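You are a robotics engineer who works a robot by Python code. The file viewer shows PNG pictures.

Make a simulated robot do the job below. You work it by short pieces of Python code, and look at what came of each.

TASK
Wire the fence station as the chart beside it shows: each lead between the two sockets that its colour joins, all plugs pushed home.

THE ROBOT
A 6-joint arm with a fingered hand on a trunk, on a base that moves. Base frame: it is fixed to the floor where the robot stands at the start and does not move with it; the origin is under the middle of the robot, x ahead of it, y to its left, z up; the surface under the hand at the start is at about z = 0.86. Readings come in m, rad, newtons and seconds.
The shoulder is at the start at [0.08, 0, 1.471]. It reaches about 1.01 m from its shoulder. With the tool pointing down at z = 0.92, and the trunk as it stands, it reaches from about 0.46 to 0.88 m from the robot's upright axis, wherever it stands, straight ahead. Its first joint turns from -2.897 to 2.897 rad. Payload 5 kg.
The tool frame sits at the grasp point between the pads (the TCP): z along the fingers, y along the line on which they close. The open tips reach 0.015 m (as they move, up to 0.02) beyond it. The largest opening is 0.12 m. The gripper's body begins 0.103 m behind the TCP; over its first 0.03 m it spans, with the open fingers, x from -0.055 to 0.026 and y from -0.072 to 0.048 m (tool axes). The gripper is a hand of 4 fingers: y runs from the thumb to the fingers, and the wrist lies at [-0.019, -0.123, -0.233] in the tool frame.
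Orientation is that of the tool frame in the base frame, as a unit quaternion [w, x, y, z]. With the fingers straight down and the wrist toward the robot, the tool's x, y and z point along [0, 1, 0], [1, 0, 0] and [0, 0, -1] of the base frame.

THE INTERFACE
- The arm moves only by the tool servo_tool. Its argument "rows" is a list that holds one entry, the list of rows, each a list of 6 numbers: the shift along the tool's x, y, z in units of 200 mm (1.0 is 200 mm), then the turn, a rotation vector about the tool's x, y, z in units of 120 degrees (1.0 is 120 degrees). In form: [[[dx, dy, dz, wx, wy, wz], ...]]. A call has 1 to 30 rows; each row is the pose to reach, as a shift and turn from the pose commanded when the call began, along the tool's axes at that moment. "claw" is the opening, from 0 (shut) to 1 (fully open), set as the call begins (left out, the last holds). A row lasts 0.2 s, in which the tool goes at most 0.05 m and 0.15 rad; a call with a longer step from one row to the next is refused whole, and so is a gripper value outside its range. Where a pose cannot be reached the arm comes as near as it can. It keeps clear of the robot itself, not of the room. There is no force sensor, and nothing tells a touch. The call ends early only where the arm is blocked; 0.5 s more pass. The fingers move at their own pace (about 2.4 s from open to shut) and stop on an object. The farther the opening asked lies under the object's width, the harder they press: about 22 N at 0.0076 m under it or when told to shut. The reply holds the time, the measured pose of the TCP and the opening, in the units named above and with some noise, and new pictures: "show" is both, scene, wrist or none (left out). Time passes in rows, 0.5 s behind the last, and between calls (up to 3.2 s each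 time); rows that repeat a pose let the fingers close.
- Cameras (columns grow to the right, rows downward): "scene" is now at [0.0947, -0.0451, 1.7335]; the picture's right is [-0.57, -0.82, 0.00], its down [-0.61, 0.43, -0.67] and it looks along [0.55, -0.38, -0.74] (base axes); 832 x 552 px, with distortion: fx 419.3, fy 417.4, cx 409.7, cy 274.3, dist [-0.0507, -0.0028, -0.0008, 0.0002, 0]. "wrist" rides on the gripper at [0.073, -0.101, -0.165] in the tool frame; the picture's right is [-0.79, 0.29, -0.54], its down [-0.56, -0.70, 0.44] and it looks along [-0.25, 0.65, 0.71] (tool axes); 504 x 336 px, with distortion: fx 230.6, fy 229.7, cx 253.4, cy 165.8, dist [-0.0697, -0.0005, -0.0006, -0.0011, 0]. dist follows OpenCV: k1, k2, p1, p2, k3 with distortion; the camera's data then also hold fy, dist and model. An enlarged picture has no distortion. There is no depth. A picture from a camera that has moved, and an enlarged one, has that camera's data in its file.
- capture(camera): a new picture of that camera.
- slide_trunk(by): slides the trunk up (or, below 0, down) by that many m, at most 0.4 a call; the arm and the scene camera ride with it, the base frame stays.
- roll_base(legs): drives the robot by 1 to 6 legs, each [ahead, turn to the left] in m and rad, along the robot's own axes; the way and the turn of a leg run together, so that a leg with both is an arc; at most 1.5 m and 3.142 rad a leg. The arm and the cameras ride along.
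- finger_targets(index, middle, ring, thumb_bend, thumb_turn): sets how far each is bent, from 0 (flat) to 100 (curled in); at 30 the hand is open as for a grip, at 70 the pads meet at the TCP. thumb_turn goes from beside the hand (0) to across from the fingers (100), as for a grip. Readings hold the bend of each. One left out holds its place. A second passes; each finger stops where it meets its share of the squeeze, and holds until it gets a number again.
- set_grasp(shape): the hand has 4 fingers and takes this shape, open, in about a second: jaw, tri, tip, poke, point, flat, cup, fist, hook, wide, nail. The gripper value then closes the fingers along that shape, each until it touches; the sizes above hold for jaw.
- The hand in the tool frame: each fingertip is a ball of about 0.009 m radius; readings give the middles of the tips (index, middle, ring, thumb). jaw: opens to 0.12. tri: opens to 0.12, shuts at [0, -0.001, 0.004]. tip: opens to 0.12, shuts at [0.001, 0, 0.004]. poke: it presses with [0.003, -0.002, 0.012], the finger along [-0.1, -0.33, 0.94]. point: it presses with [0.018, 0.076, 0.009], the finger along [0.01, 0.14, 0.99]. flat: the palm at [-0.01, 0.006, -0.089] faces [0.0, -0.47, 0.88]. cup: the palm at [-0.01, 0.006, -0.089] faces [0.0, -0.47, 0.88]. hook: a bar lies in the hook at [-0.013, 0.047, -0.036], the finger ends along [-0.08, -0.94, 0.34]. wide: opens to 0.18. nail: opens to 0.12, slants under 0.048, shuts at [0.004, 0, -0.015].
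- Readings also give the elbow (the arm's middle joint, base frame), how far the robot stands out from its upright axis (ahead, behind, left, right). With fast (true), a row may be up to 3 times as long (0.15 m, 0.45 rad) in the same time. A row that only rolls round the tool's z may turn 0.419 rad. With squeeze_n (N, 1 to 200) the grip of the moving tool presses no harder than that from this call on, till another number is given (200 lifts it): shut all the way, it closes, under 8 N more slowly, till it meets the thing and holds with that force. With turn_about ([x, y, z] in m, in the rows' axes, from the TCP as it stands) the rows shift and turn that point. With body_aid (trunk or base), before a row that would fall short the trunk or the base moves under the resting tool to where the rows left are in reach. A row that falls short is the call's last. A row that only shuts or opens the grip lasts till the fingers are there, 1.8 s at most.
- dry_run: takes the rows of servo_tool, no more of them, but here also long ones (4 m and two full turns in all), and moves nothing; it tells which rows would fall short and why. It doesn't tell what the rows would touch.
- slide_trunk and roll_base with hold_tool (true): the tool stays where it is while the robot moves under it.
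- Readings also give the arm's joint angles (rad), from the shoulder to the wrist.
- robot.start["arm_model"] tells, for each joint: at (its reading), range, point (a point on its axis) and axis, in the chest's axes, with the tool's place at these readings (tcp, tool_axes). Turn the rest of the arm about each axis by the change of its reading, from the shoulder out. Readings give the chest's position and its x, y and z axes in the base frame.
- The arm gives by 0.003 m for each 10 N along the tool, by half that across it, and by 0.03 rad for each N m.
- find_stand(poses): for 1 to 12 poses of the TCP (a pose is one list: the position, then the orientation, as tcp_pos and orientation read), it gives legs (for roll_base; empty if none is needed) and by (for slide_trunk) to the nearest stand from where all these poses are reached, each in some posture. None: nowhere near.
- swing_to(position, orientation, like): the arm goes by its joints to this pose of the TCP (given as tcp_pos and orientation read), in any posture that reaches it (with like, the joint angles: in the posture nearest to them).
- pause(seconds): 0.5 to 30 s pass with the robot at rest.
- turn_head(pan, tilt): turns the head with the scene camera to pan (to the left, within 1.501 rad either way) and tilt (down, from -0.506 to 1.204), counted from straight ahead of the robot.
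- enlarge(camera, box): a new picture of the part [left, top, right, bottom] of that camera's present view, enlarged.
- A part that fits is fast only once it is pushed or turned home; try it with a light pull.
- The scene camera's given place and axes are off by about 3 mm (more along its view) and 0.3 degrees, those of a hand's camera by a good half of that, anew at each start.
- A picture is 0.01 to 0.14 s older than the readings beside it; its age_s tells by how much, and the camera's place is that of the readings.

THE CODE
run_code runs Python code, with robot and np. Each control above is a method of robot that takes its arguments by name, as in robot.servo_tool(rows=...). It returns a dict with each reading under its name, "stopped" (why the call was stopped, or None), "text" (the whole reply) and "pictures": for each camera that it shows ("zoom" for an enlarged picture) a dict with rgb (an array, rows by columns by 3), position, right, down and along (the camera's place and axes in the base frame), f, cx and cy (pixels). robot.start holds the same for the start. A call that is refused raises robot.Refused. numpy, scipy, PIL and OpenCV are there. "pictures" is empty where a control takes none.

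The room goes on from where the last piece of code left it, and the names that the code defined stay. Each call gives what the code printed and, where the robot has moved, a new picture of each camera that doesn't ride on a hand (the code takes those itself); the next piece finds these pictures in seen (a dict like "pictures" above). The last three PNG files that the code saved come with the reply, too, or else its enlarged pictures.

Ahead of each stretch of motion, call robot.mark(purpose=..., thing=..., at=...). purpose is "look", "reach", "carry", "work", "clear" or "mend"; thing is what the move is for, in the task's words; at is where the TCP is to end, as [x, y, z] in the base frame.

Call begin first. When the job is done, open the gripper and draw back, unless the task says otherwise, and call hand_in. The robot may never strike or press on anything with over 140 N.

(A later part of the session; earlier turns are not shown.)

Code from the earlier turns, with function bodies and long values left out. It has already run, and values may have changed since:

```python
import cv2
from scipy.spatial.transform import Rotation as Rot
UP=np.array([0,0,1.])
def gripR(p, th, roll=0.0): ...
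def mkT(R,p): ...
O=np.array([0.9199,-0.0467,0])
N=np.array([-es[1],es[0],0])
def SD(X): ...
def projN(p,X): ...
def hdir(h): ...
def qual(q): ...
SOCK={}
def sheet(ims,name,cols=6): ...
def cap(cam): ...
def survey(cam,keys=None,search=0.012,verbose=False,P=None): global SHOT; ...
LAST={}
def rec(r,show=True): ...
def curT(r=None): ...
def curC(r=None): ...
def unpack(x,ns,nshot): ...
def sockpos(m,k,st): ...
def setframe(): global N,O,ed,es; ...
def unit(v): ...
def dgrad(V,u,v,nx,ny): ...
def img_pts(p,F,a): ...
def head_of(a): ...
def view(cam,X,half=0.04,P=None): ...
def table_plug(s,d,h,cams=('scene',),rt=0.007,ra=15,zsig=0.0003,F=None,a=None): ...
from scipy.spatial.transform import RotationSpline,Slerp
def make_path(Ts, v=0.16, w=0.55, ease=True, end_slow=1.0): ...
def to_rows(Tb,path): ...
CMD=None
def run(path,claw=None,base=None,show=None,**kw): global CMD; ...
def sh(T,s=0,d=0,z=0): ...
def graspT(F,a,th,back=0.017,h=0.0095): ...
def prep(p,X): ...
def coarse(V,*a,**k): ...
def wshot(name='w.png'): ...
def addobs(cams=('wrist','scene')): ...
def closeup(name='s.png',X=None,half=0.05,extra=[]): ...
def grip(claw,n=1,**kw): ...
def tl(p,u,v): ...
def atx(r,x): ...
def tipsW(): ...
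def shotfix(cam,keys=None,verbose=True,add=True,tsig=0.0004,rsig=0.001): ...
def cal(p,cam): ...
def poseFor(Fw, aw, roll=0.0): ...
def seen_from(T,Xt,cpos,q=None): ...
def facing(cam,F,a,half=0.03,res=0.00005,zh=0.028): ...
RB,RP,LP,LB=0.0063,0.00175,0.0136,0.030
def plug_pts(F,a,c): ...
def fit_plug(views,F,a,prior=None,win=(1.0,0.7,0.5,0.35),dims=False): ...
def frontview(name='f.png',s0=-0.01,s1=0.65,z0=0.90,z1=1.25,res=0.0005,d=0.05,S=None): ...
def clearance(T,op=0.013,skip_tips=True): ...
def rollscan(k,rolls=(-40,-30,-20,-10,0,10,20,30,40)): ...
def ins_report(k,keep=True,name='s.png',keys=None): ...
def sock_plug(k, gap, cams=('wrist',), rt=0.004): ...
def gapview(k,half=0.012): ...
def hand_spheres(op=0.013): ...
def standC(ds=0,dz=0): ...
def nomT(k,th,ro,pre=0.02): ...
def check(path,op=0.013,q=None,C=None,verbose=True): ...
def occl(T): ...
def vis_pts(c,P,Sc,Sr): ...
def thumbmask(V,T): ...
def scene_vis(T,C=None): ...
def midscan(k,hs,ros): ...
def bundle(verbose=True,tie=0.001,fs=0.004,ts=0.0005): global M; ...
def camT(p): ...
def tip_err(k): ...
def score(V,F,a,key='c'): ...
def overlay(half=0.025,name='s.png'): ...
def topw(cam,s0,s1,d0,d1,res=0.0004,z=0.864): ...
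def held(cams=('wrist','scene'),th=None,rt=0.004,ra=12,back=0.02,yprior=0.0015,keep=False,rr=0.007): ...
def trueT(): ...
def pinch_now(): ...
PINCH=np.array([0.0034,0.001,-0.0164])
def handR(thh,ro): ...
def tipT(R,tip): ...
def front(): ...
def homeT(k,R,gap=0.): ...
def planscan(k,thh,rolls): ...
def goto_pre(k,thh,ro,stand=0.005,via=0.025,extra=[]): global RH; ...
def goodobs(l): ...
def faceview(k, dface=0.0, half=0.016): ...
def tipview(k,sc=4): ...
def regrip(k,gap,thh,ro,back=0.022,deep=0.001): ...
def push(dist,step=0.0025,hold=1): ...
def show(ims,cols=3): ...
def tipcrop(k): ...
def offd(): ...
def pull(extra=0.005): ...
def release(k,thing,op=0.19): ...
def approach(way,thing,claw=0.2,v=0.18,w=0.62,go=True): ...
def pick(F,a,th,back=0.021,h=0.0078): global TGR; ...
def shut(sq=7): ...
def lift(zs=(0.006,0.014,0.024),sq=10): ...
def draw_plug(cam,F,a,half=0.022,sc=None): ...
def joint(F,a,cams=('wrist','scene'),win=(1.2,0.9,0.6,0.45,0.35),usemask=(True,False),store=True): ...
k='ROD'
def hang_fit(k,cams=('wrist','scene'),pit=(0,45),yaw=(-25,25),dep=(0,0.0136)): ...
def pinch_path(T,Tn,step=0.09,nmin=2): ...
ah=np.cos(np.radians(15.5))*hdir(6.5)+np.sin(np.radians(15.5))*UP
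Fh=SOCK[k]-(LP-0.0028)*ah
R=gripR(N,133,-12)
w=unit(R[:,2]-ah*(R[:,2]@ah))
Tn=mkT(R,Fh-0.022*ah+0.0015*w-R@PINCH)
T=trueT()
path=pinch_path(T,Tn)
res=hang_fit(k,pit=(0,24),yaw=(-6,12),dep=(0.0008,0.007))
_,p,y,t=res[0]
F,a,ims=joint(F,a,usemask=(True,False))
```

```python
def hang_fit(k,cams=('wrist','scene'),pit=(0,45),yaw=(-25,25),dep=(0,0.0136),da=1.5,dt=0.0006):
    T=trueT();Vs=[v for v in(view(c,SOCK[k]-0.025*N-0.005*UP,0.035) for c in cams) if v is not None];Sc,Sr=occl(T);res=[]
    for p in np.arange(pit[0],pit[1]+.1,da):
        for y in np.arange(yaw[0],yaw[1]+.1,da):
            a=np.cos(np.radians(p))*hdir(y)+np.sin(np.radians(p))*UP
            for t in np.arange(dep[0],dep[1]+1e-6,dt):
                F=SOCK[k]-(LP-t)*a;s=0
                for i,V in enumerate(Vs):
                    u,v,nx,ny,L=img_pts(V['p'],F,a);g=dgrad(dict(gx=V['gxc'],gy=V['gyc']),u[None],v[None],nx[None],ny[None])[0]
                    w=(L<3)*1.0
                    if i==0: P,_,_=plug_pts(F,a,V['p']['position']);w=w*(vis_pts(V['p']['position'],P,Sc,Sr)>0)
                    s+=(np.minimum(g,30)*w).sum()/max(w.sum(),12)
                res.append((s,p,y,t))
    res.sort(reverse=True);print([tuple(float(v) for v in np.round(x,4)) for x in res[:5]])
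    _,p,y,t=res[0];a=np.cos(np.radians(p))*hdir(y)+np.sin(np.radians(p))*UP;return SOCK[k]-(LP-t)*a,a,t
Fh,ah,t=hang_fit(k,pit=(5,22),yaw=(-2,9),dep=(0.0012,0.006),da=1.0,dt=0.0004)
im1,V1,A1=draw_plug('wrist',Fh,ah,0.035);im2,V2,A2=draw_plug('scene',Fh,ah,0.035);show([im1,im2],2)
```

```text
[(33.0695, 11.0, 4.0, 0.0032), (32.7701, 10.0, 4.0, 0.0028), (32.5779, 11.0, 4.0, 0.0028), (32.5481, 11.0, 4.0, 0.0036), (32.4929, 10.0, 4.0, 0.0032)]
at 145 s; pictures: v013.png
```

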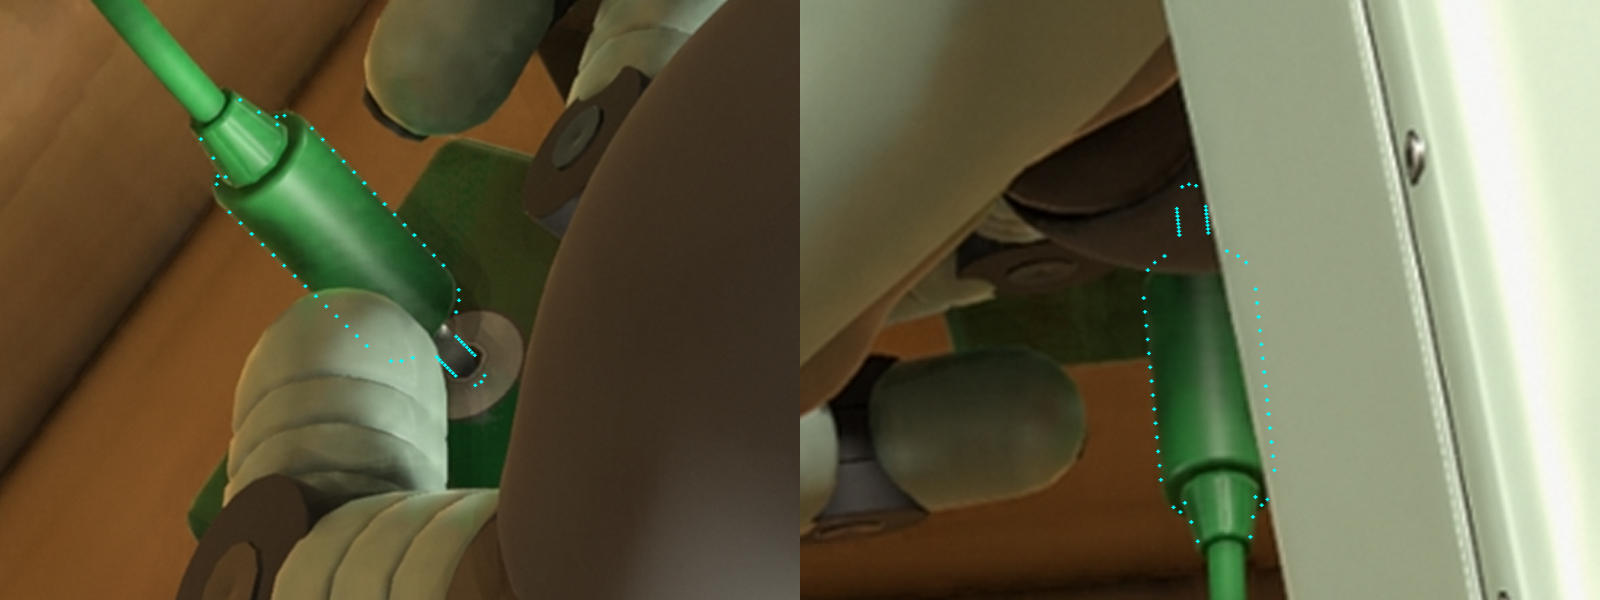

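```python
R=gripR(N,133,-12);w=unit(R[:,2]-ah*(R[:,2]@ah));Tn=mkT(R,Fh-0.0215*ah+0.0015*w-R@PINCH)
T=trueT();path=pinch_path(T,Tn);ok,q=check(path,0.024)
r=run(path,base=T)
T=trueT();print('pinch',(SD(T[:3,:3]@PINCH+T[:3,3])-SD(SOCK[k]))*1e3,'goal',(SD(Tn[:3,:3]@PINCH+Tn[:3,3])-SD(SOCK[k]))*1e3)
closeup('s.png',SOCK[k]-0.02*N,0.035)
```

```text
rows 4 ik err 0.0000 margin 0.58 elbow 1.12 step 0.08 forearm 0.142 q [-1.68  0.68  1.3   0.45 -1.25 -1.81] {'table': (0.088, 2, 3), 'board': (0.0508, 7, 0), 'box': (0.0068, 7, 0), 'plug': (0.1132, 11, 3)}
t 146.4 stop None tcp [0.1781 0.0675 0.9522] open 0.0237 q [-1.688, 0.686, 0.0, 1.295, 0.435, -1.257, -1.798]
  off cmd (s,d,z mm) [-5.1  0.9 -2.3] rot mrad [ 5.6  9.4 -6. ] tips [0.004, 0.0211, -0.0145] [0.0031, -0.0222, -0.0154] bend [72.0, 93.0, 95.0, 48.0, 100.0]
pinch [ 0.7923 29.5146 -8.9678] goal [ 2.5182 30.9355 -7.5176]
at 146 s; pictures: scene, s.png
```

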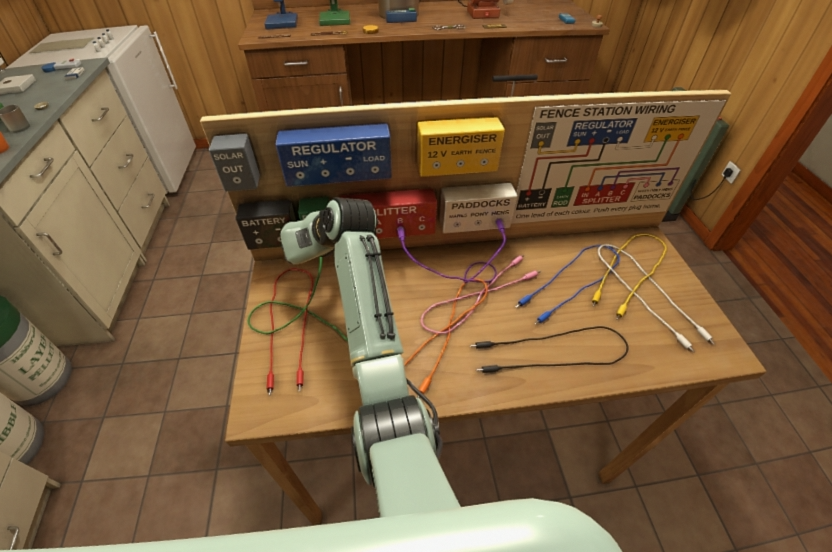

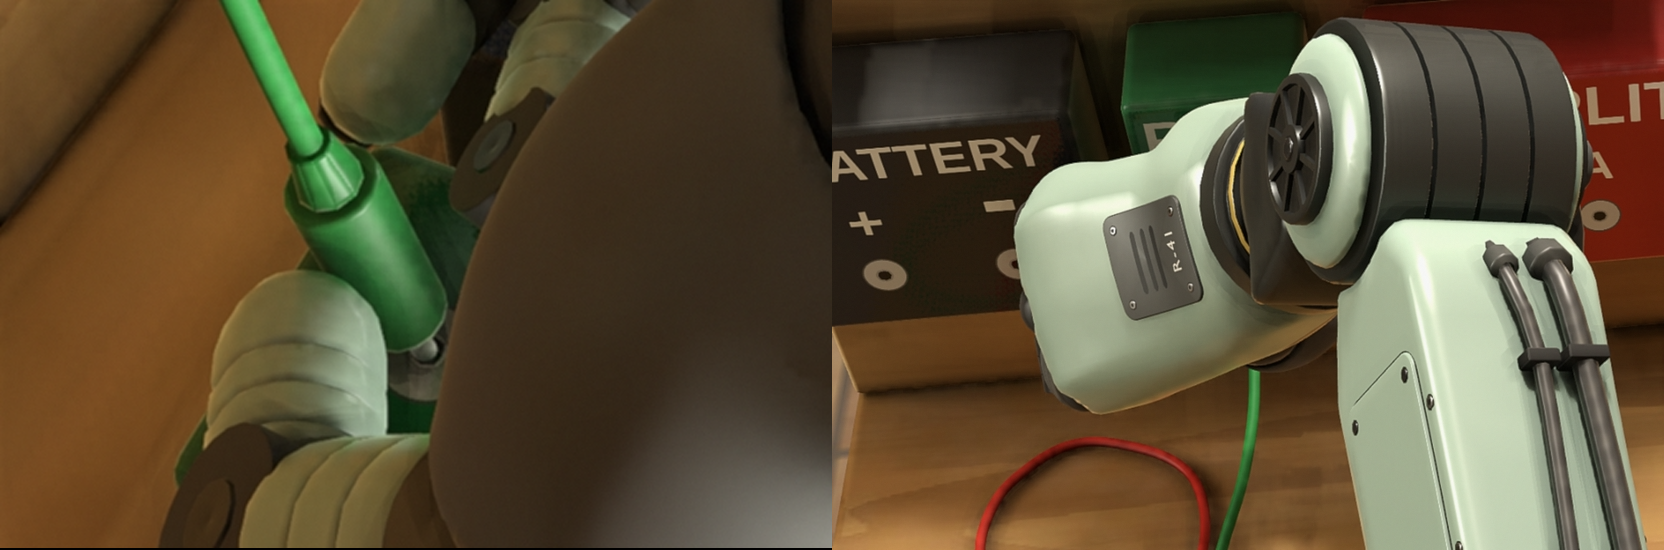

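```python
robot.mark(purpose='work',thing='green lead plug into ROD',at=sh(CMD,d=-0.011,z=0.007)[:3,3].tolist())
r=grip(0.0,n=3,squeeze_n=12)
print(pinch_now())
closeup('s.png',SOCK[k]-0.02*N,0.035)
```

```text
t 148.5 stop None tcp [0.1785 0.0674 0.9521] open 0.0044 q [-1.688, 0.686, 0.0, 1.297, 0.435, -1.257, -1.798]
  tips [0.0058, 0.0073, -0.0145] [0.0033, -0.0184, -0.0163] bend [76.0, 100.0, 100.0, 48.0, 100.0]
(array([ 0.0046, -0.0025, -0.0154]), array([0.0966, 0.9929, 0.0695]), np.float64(0.025883971874501793))
at 148 s; pictures: scene, s.png
```

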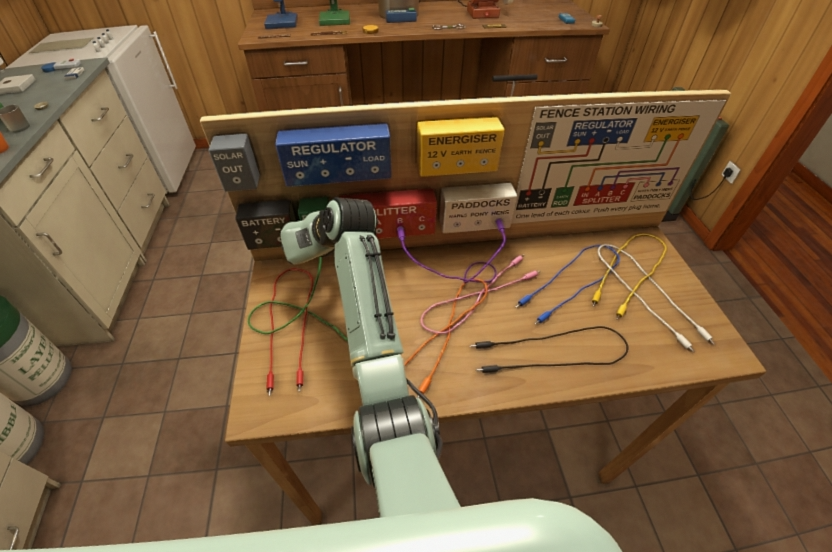

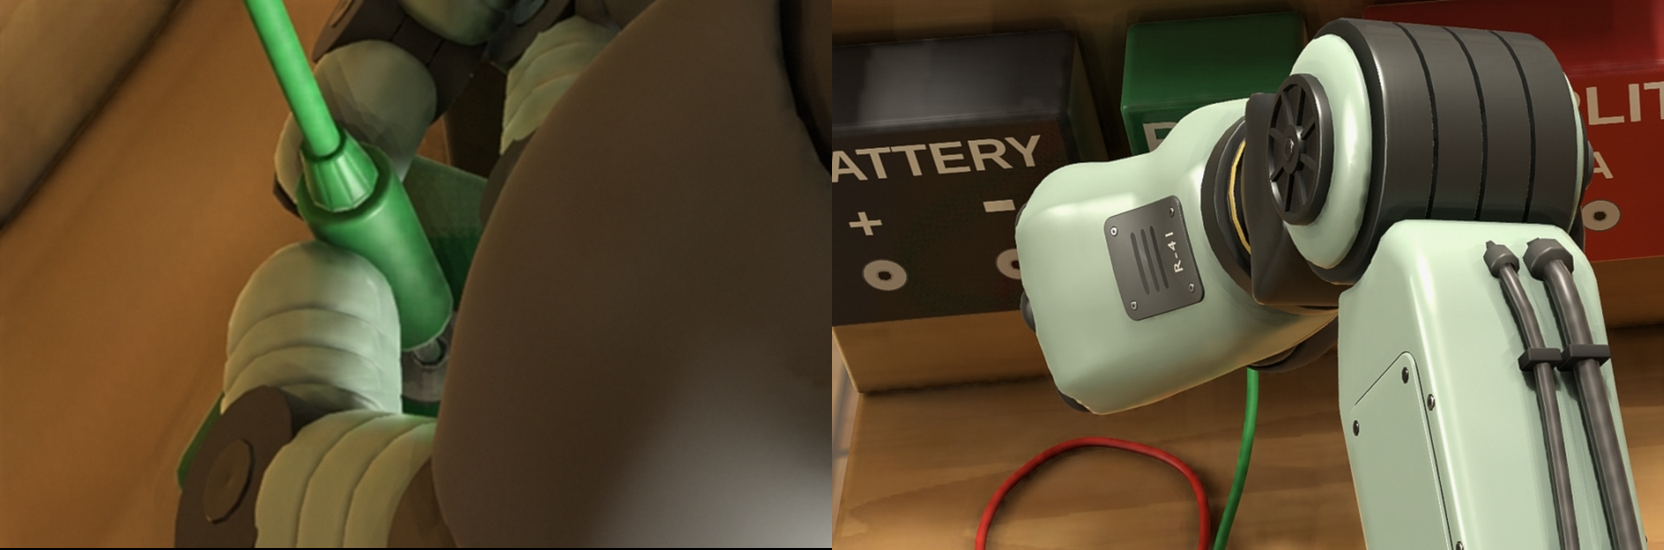

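```python
shotfix('wrist',add=False,tsig=0.001)
Fh,ah,t=hang_fit(k,cams=('wrist',),pit=(0,16),yaw=(-4,12),dep=(0.002,0.005),da=1.0,dt=0.0005)
T=trueT();c,y,w=pinch_now();cw=T[:3,:3]@c+T[:3,3];off=cw-Fh
print('pinch rel socket',(SD(cw)-SD(SOCK[k]))*1e3,'off axis',(SD(O+off-ah*(off@ah))-SD(O))*1e3,'back',off@ah)
for i in(0,3): print((SD(T[:3,:3]@np.array(LAST['fingertips'][i])+T[:3,3])-SD(SOCK[k]))*1e3)
im1,V1,A1=draw_plug('wrist',Fh,ah,0.03);overlay(0.03);show([im1],2)
```

```text
fix wrist ['IN'] [-0.04  0.02 -0.02  0.17  0.17 -0.1 ] rms 0.00
[(24.7, 9.0, 3.0, 0.005), (23.9092, 9.0, 3.0, 0.0045), (23.6655, 8.0, 4.0, 0.004), (23.5989, 10.0, 2.0, 0.004), (23.5273, 9.0, 3.0, 0.003)]
pinch rel socket [ 5.0501 29.4106 -9.5021] off axis [ 3.4603 -0.9253 -4.6908] back -0.022156202777331064
[ -4.2446  29.6169 -13.1022]
[20.2057 29.2065 -4.6171]
at 148 s; pictures: s.png, v014.png
```

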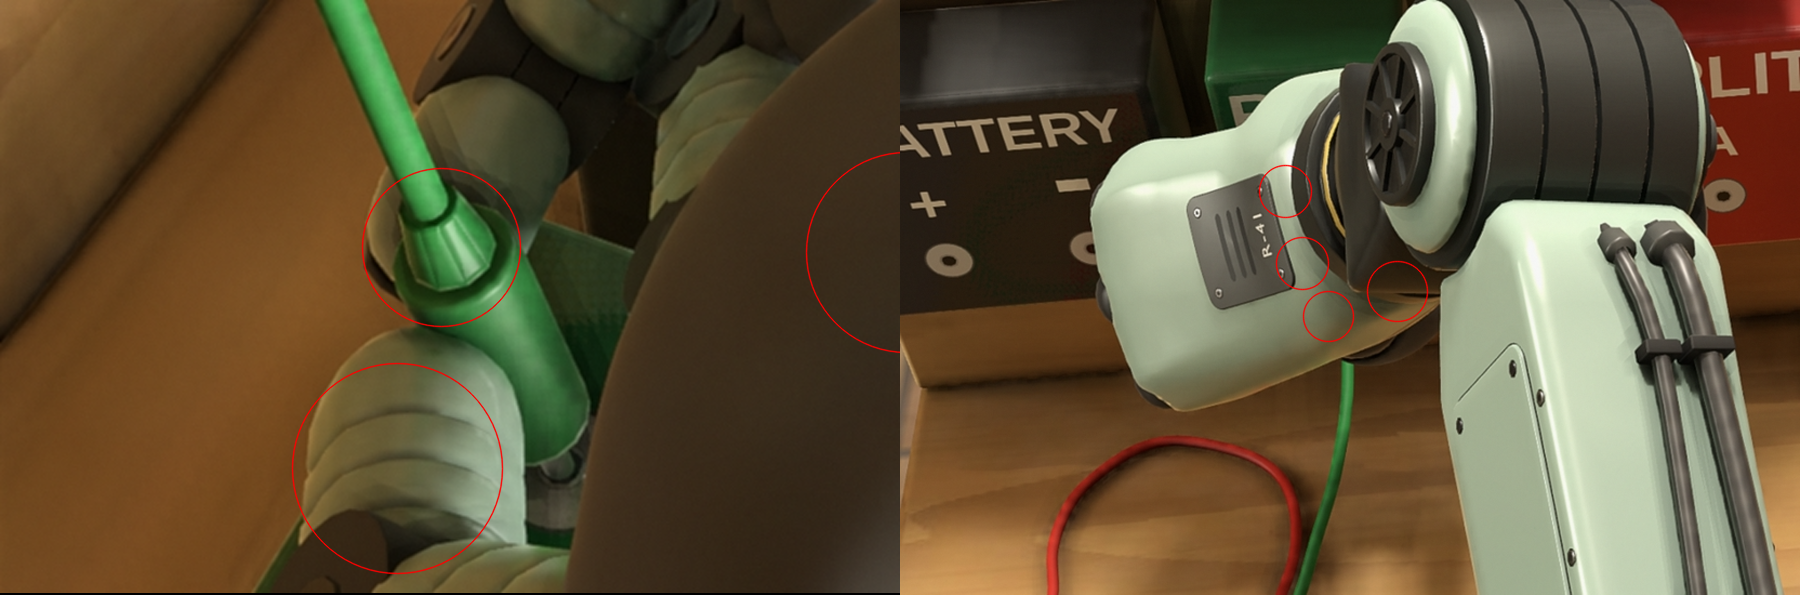

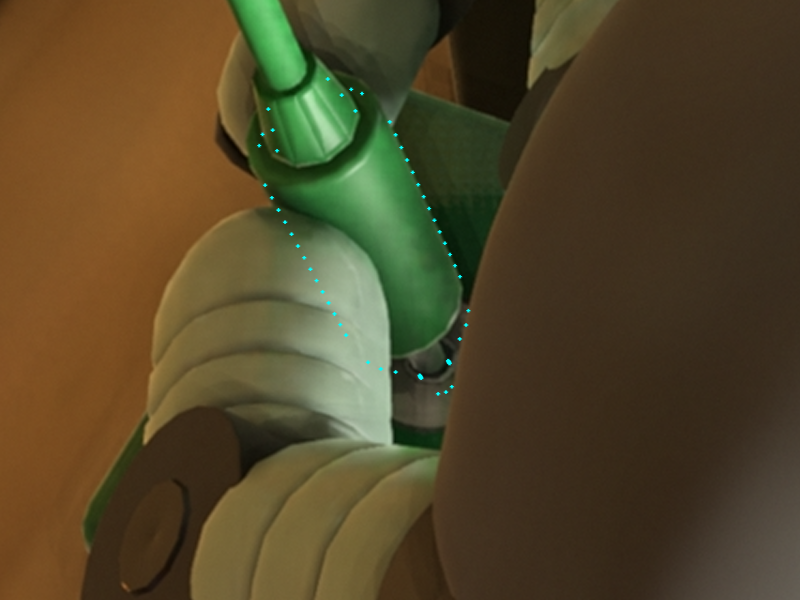

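```python
Tb=CMD
path=[sh(Tb,d=-x*1e-3,z=z*1e-3,s=s*1e-3) for x,z,s in((0.8,2,-0.6),(2.5,4,-1.2),(4.5,5,-1.5),(6.5,5.2,-1.5))]
r=run(path,base=CMD)
shotfix('wrist',add=False,tsig=0.001)
Fh,ah,t=hang_fit(k,cams=('wrist',),pit=(-4,8),yaw=(-4,8),dep=(0.002,0.011),da=1.0,dt=0.0005)
im1,V1,A1=draw_plug('wrist',Fh,ah,0.03);show([im1,cv2.warpAffine(V1['p']['rgb'],A1,(800,600),flags=cv2.INTER_CUBIC)],2)
```

```text
t 149.6 stop None tcp [0.1772 0.063  0.9564] open 0.0033 q [-1.689, 0.703, 0.0, 1.274, 0.433, -1.253, -1.796]
  off cmd (s,d,z mm) [-4.5  2.9 -3.3] rot mrad [ 5.6  9.4 -6. ] tips [0.0058, 0.0073, -0.0145] [0.0029, -0.0169, -0.017] bend [76.0, 100.0, 100.0, 48.0, 100.0]
 fix wrist ['IN'] [-0.14 -0.13  0.07 -0.8   0.53 -0.53] rms 0.01
[(21.97, 1.0, -1.0, 0.01), (21.9479, 1.0, -1.0, 0.009), (21.9312, 1.0, -1.0, 0.0095), (21.8384, 1.0, -1.0, 0.011), (21.8226, 0.0, 0.0, 0.0085)]
at 150 s; pictures: scene, v015.png
```

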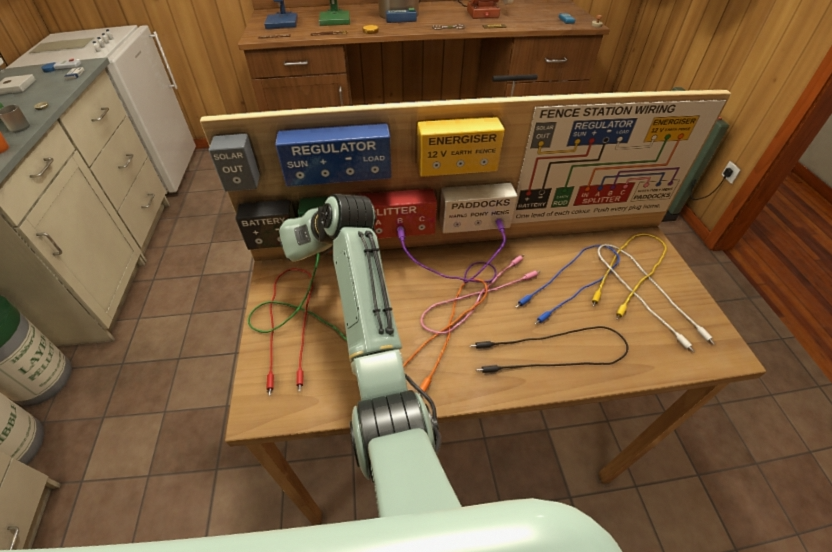

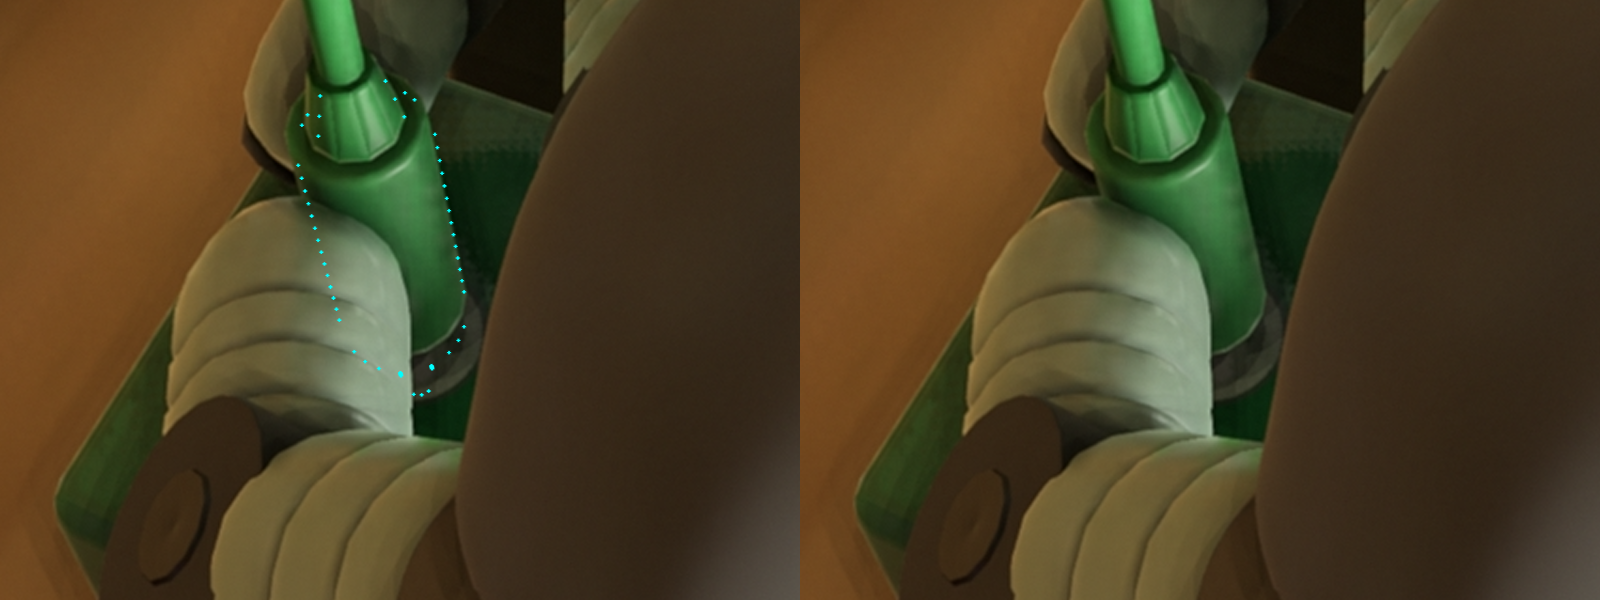

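```python
def regrip(k,gap,thh,ro,back=0.022,deep=0.0,op=0.17):
    r=grip(op,n=2)
    shotfix('wrist',add=False,tsig=0.001,verbose=False)
    T=trueT();R=gripR(N,thh,ro);w=unit(R[:,2]-N*(R[:,2]@N))
    Tn=mkT(R,SOCK[k]-(gap+back)*N+deep*w-R@PINCH)
    path=pinch_path(T,Tn)
    ok,q=check(path+[sh(Tn,d=-gap-0.003)],0.02)
    r=run(path,base=T)
    shotfix('wrist',add=False,tsig=0.001,verbose=False)
    T=trueT();print(' pinch - plug axis (s,d,z)',np.round((SD(T[:3,:3]@PINCH+T[:3,3])-SD(SOCK[k]))*1e3,1))
regrip(k,0.0066,133,-12,deep=0.0)
Fh,ah,t=hang_fit(k,cams=('wrist',),pit=(-2,8),yaw=(-3,5),dep=(0.004,0.009),da=1.0,dt=0.0005)
im1,V1,A1=draw_plug('wrist',Fh,ah,0.03);show([im1,cv2.warpAffine(V1['p']['rgb'],A1,(800,600),flags=cv2.INTER_CUBIC)],2)
```

```text
t 151.3 stop None tcp [0.1784 0.0604 0.9564] open 0.0236 q [-1.689, 0.709, 0.0, 1.267, 0.435, -1.25, -1.798]
  tips [0.0044, 0.0203, -0.0151] [0.0028, -0.0212, -0.0175] bend [72.0, 93.0, 95.0, 48.0, 100.0]
rows 3 ik err 0.0000 margin 0.74 elbow 1.26 step 0.05 forearm 0.144 q [-1.68  0.72  1.26  0.45 -1.24 -1.81] {'table': (0.0939, 2, 0), 'board': (0.0487, 7, 2), 'box': (0.0046, 7, 2), 'plug': (0.1183, 11, 1)}
t 152.2 stop None tcp [0.1787 0.0644 0.9623] open 0.0229 q [-1.688, 0.691, 0.0, 1.309, 0.44, -1.264, -1.792]
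  off cmd (s,d,z mm) [-2.1  0.1  0.3] rot mrad [ 0.9 -0.6 -0.3] tips [0.0044, 0.0203, -0.0151] [0.0031, -0.0201, -0.0166] bend [72.0, 93.0, 95.0, 48.0, 100.0]
 pinch - plug axis (s,d,z) [ 0.3 27.1  0.8]
[(22.877, 3.0, -3.0, 0.009), (22.8412, 2.0, -2.0, 0.0085), (22.4154, 3.0, -3.0, 0.0085), (22.2994, 3.0, -3.0, 0.008), (22.2993, 2.0, -2.0, 0.009)]
at 152 s; pictures: scene, v016.png
```

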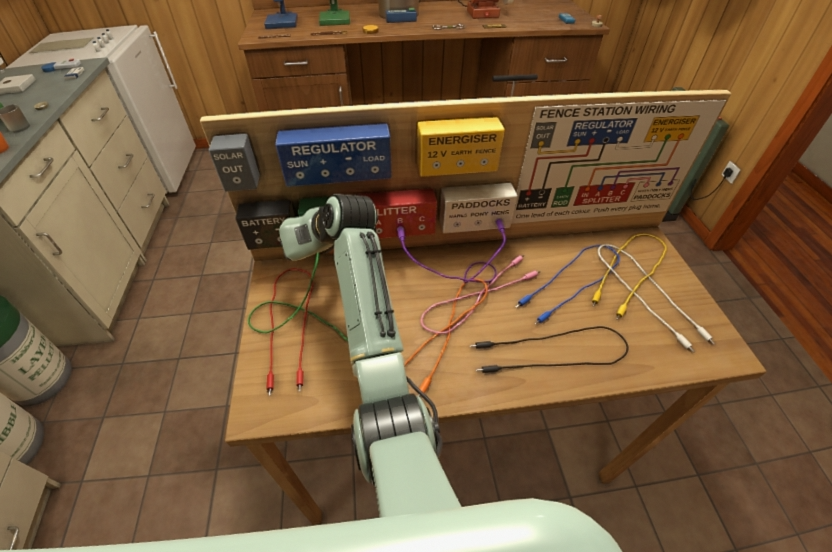

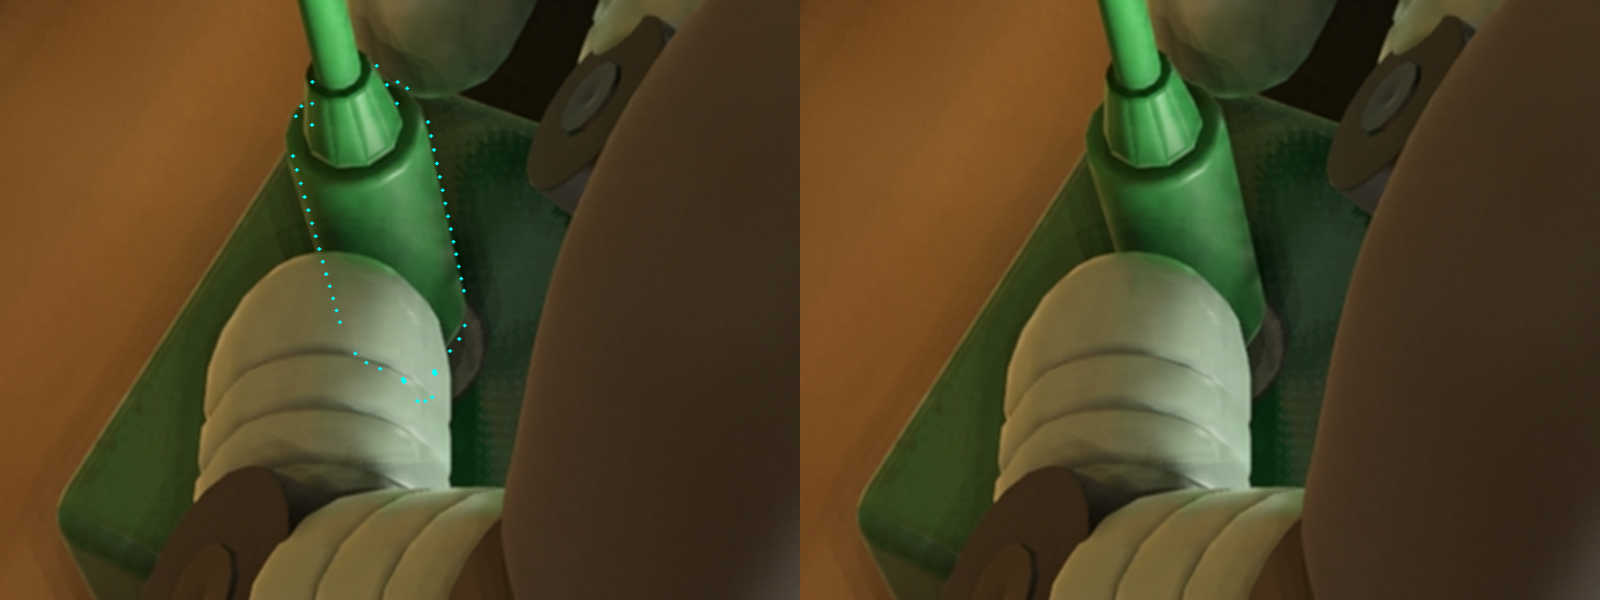

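```python
r=run([sh(CMD,z=-0.0018)]*2,base=CMD,claw=0.0,squeeze_n=200)
r=grip(0,n=1) if pinch_now()[2]>0.03 else r
print(pinch_now())
r=push(0.013)
shotfix('wrist',add=False,tsig=0.001)
im1,V1,A1=draw_plug('wrist',SOCK[k],N,0.03);show([im1,cv2.warpAffine(V1['p']['rgb'],A1,(800,600),flags=cv2.INTER_CUBIC)],2)
T=trueT();print((SD(T[:3,:3]@PINCH+T[:3,3])-SD(SOCK[k]))*1e3,pinch_now())
```

```text
t 153.0 stop None tcp [0.1787 0.0654 0.9604] open 0.0087 q [-1.688, 0.691, 0.0, 1.306, 0.44, -1.258, -1.794]
  off cmd (s,d,z mm) [-2.   1.2  0.2] rot mrad [ 0.9 -0.6 -0.3] tips [0.0054, 0.012, -0.0137] [0.0033, -0.0174, -0.0162] bend [74.0, 93.0, 95.0, 48.0, 100.0]
(array([ 0.0043,  0.0003, -0.0149]), array([0.071 , 0.9939, 0.0845]), np.float64(0.02958073697526821))
t 154.7 stop None tcp [0.1792 0.0573 0.959 ] open 0.0079 q [-1.684, 0.716, 0.0, 1.253, 0.447, -1.237, -1.808]
  off cmd (s,d,z mm) [-1.5  6.  -1.2] rot mrad [ 0.7  2.  -0.7] tips [0.0083, 0.01, -0.016] [0.0044, -0.0141, -0.02] bend [75.0, 100.0, 100.0, 48.0, 100.0]
 fix wrist ['IN'] [-0.2   0.13 -0.13  1.03  1.1  -0.5 ] rms 0.01
[ 0.6373 18.4779 -2.5601] (array([ 0.0063,  0.001 , -0.018 ]), array([0.1576, 0.9742, 0.1617]), np.float64(0.024739037976445243))
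at 155 s; pictures: scene, v017.png
```

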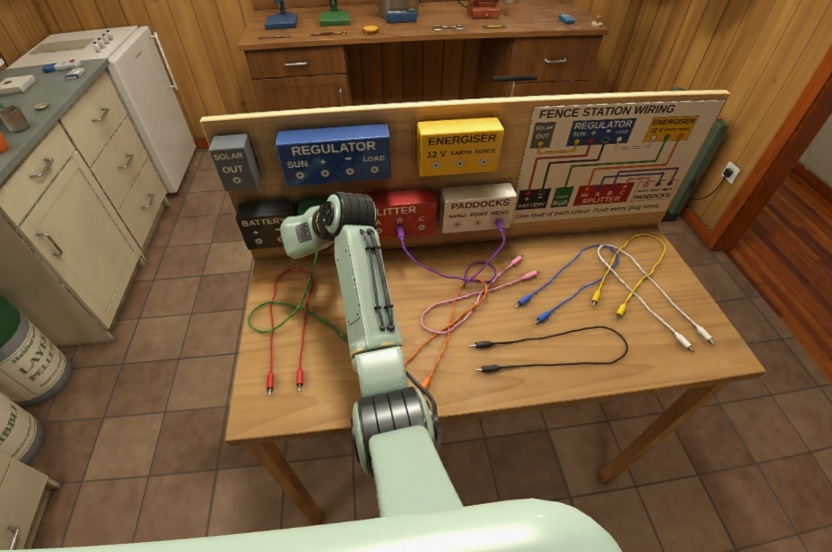

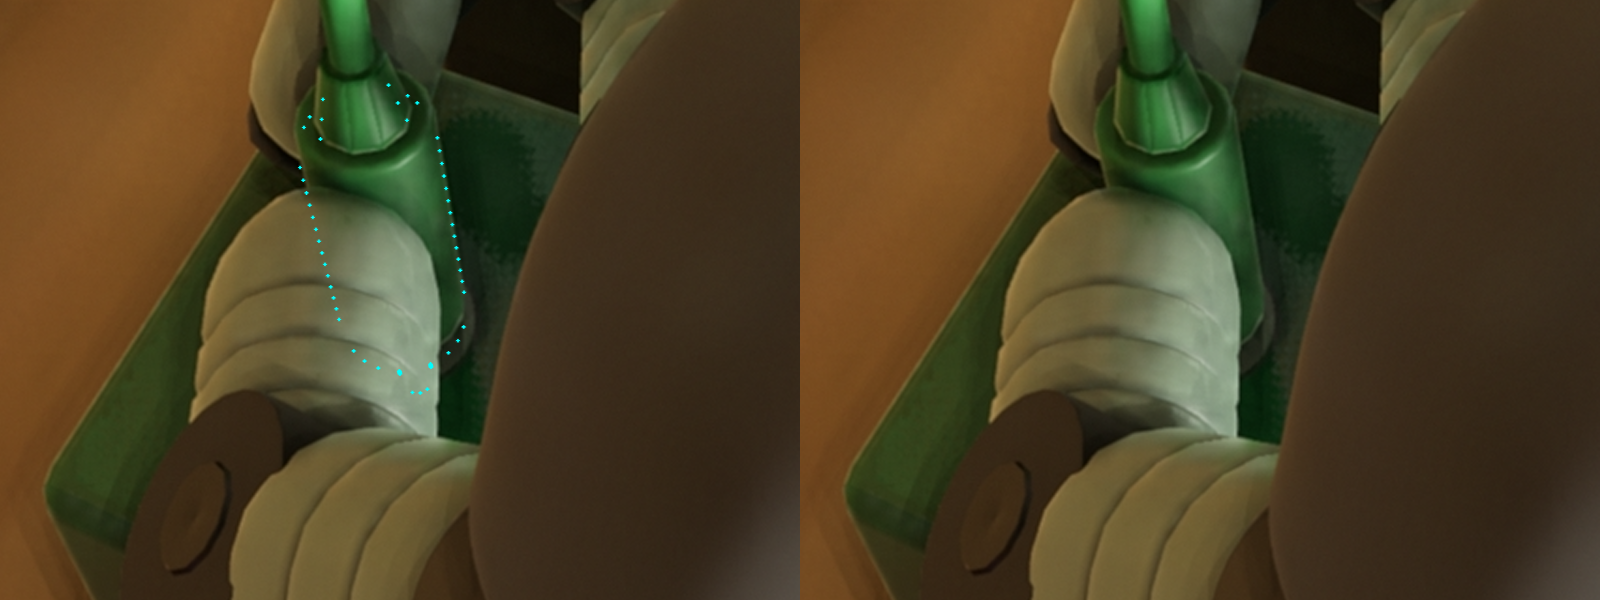

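```python
def gapfit(k,lo=-0.002,hi=0.012,cam='wrist',img=True):
    # gap of the plug in socket k, from the edges across its axis
    T=trueT();V=view(cam,SOCK[k]-0.018*N,0.03);Sc,Sr=occl(T);out=[]
    v=unit(SOCK[k]-V['p']['position']);n=unit(np.cross(N,v))
    for g in np.arange(lo,hi,0.0002):
        best=0
        for lat in np.arange(-0.0008,0.00081,0.0002):
            F=SOCK[k]-g*N+lat*n;u,v_,nx,ny,L=img_pts(V['p'],F,N);gr=dgrad(V,u[None],v_[None],nx[None],ny[None])[0]
            P,_,_=plug_pts(F,N,V['p']['position']);w=(vis_pts(V['p']['position'],P,Sc,Sr)>0)*np.array([0.3,1,1,0,0,0])[L]
            best=max(best,(np.minimum(gr,30)*w).sum()/max(w.sum(),5))
        out.append((best,g))
    out.sort(reverse=True);print(' gap candidates',[(round(float(b),1),round(float(g*1e3),1)) for b,g in out[:5]])
    return out[0][1]
def pair(k,g=0.,half=0.03):
    im1,V1,A1=draw_plug('wrist',SOCK[k]-g*N,N,half);raw=cv2.warpAffine(V1['p']['rgb'],A1,(800,600),flags=cv2.INTER_CUBIC)
    f=lambda im:(255*(im/255.)**0.7).astype(np.uint8)
    return [f(im1),f(raw)]
r=push(0.0045,0.0015)
shotfix('wrist',add=False,tsig=0.001);gapfit(k);show(pair(k),2)
T=trueT();print((SD(T[:3,:3]@PINCH+T[:3,3])-SD(SOCK[k]))*1e3,pinch_now())
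```

```text
t 155.5 stop None tcp [0.1785 0.0552 0.9594] open 0.0079 q [-1.682, 0.721, 0.0, 1.237, 0.452, -1.23, -1.819]
  off cmd (s,d,z mm) [-2.3  8.5 -0.8] rot mrad [-4.4 -2.8 -2.1] tips [0.0083, 0.01, -0.016] [0.0044, -0.0141, -0.02] bend [75.0, 100.0, 100.0, 48.0, 100.0]
 fix wrist ['IN'] [-0.02 -0.07  0.05 -0.47  0.03 -0.12] rms 0.00
 gap candidates [(27.2, 0.8), (27.2, 1.0), (26.7, 0.6), (26.6, 4.0), (26.3, 4.2)]
[ 0.6265 17.5387 -1.9175] (array([ 0.0063,  0.001 , -0.018 ]), array([0.1576, 0.9742, 0.1617]), np.float64(0.024739037976445243))
at 156 s; pictures: scene, v018.png
```

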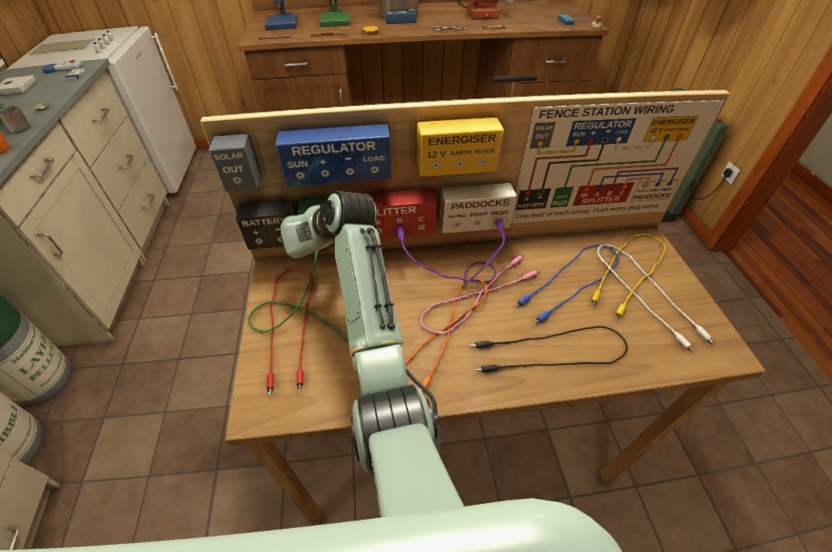

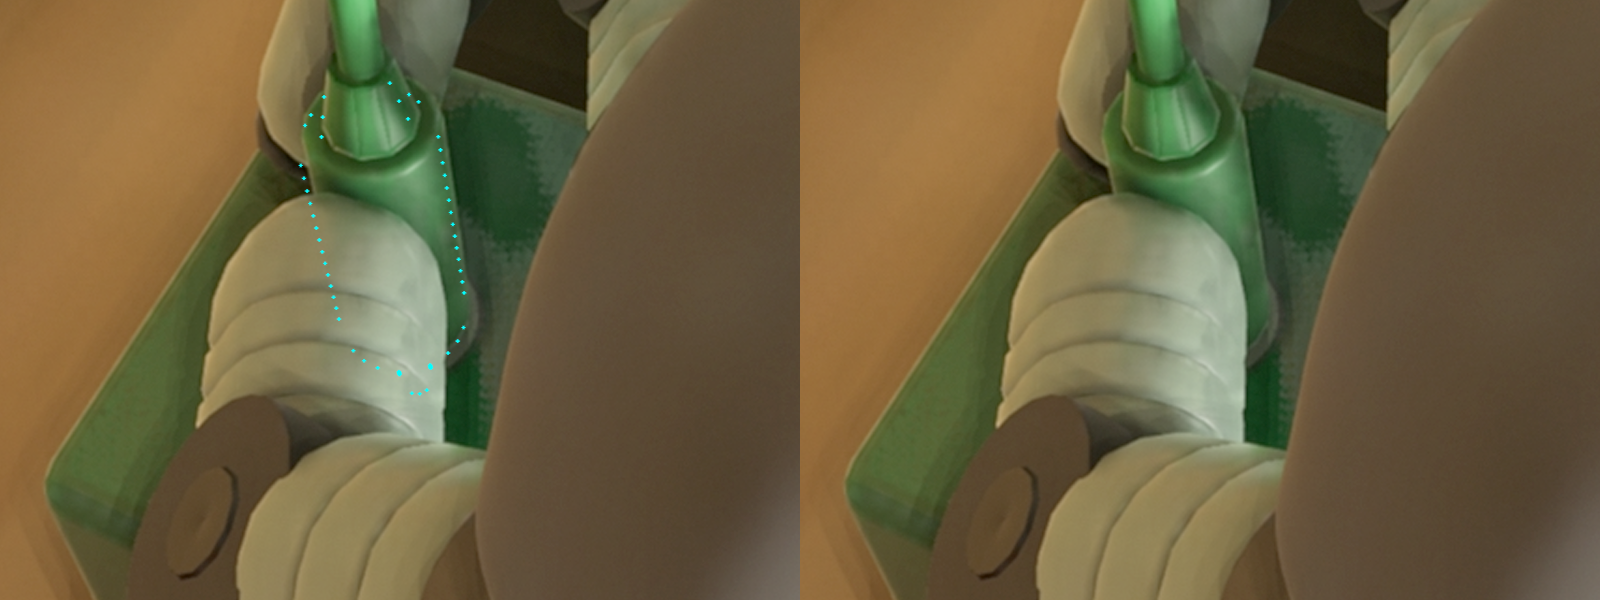

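```python
OFFD=offd()-0.001
r=pull(0.003)
shotfix('wrist',add=False,tsig=0.001);gapfit(k);show(pair(k),2)
T=trueT();print((SD(T[:3,:3]@PINCH+T[:3,3])-SD(SOCK[k]))*1e3,pinch_now())
```

```text
t 156.8 stop None tcp [0.178  0.0589 0.9593] open 0.0059 q [-1.684, 0.71, 0.0, 1.265, 0.445, -1.243, -1.805]
  off cmd (s,d,z mm) [-2.8  1.7 -0.9] rot mrad [ 1.   1.2 -0.6] tips [0.0065, 0.0095, -0.0152] [0.005, -0.0148, -0.0171] bend [75.0, 100.0, 100.0, 48.0, 100.0]
 fix wrist ['IN'] [ 0.08 -0.02  0.03 -0.21 -0.4   0.23] rms 0.00
 gap candidates [(27.6, 3.8), (27.1, 3.6), (26.8, 4.0), (26.3, 3.4), (26.1, 4.2)]
[ 0.5143 20.6643 -2.3828] (array([ 0.0057,  0.0003, -0.0162]), array([0.0614, 0.9951, 0.0778]), np.float64(0.024420278458690846))
at 157 s; pictures: scene, v019.png
```

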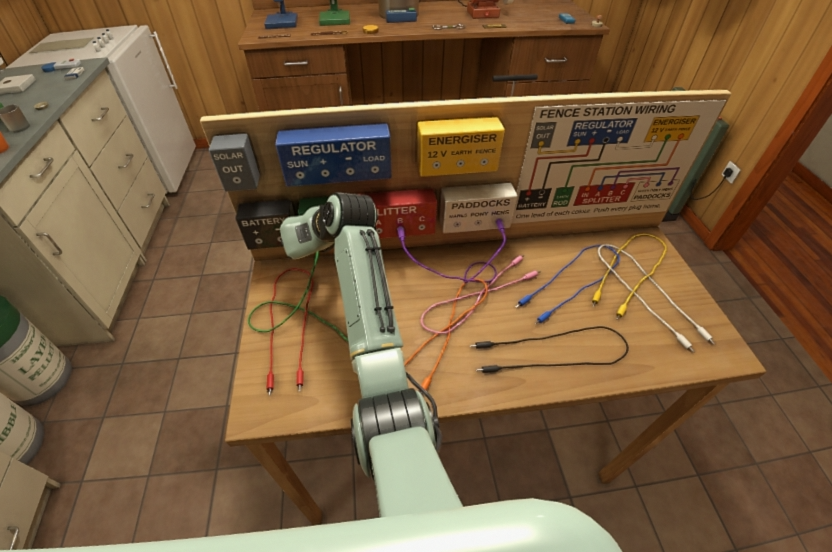

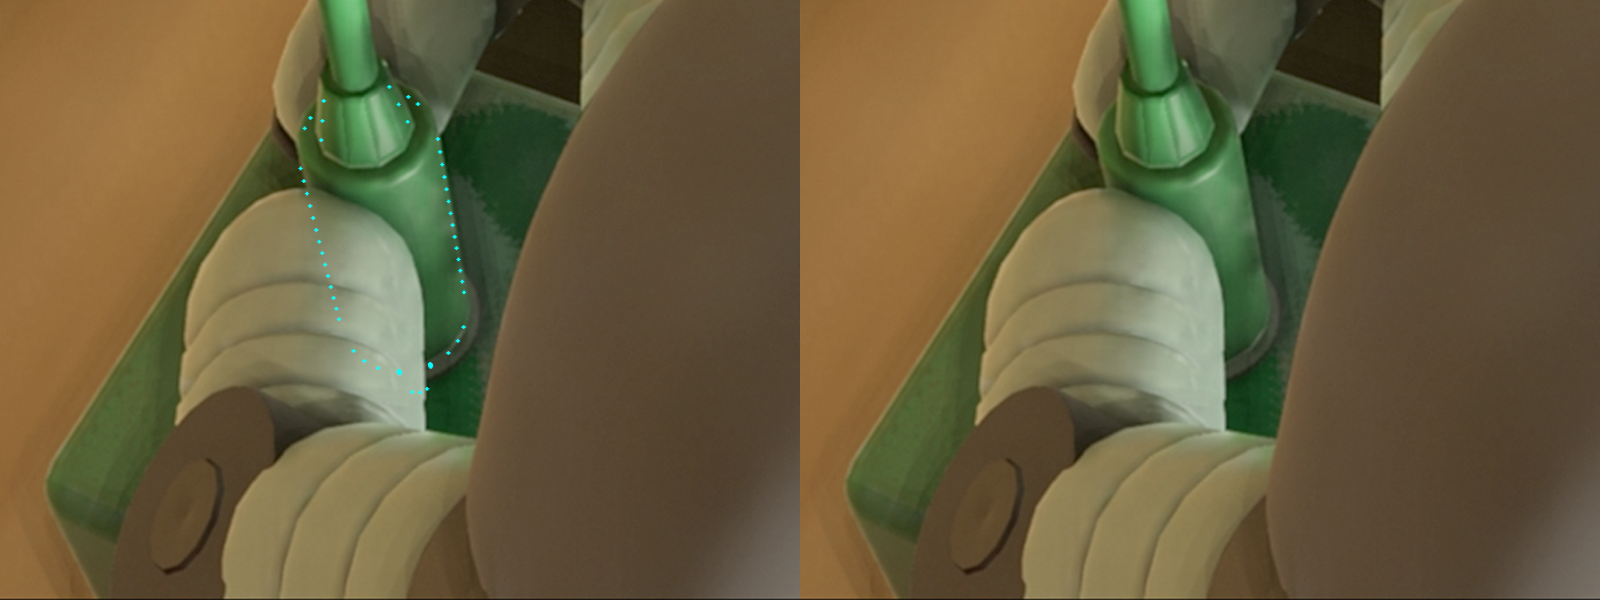

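```python
r=run([sh(CMD,d=x) for x in(0.002,0.004)],base=CMD)
shotfix('wrist',add=False,tsig=0.001);show(pair(k),2)
T=trueT();print((SD(T[:3,:3]@PINCH+T[:3,3])-SD(SOCK[k]))*1e3,pinch_now())
```

```text
t 157.7 stop None tcp [0.1791 0.0586 0.9584] open 0.0051 q [-1.686, 0.703, 0.0, 1.279, 0.442, -1.248, -1.801]
  off cmd (s,d,z mm) [-1.6 -2.7 -1.8] rot mrad [1.7 1.5 1.2] tips [0.0046, 0.0101, -0.0151] [0.0053, -0.0152, -0.0166] bend [75.0, 100.0, 100.0, 48.0, 100.0]
 fix wrist ['IN'] [-0.16 -0.02 -0.02 -0.01  0.73 -0.49] rms 0.00
[ 0.7485 21.9704 -1.6394] (array([ 0.0049,  0.0004, -0.0158]), array([-0.0276,  0.9979,  0.0592]), np.float64(0.025354092371844036))
at 158 s; pictures: scene, v020.png
```

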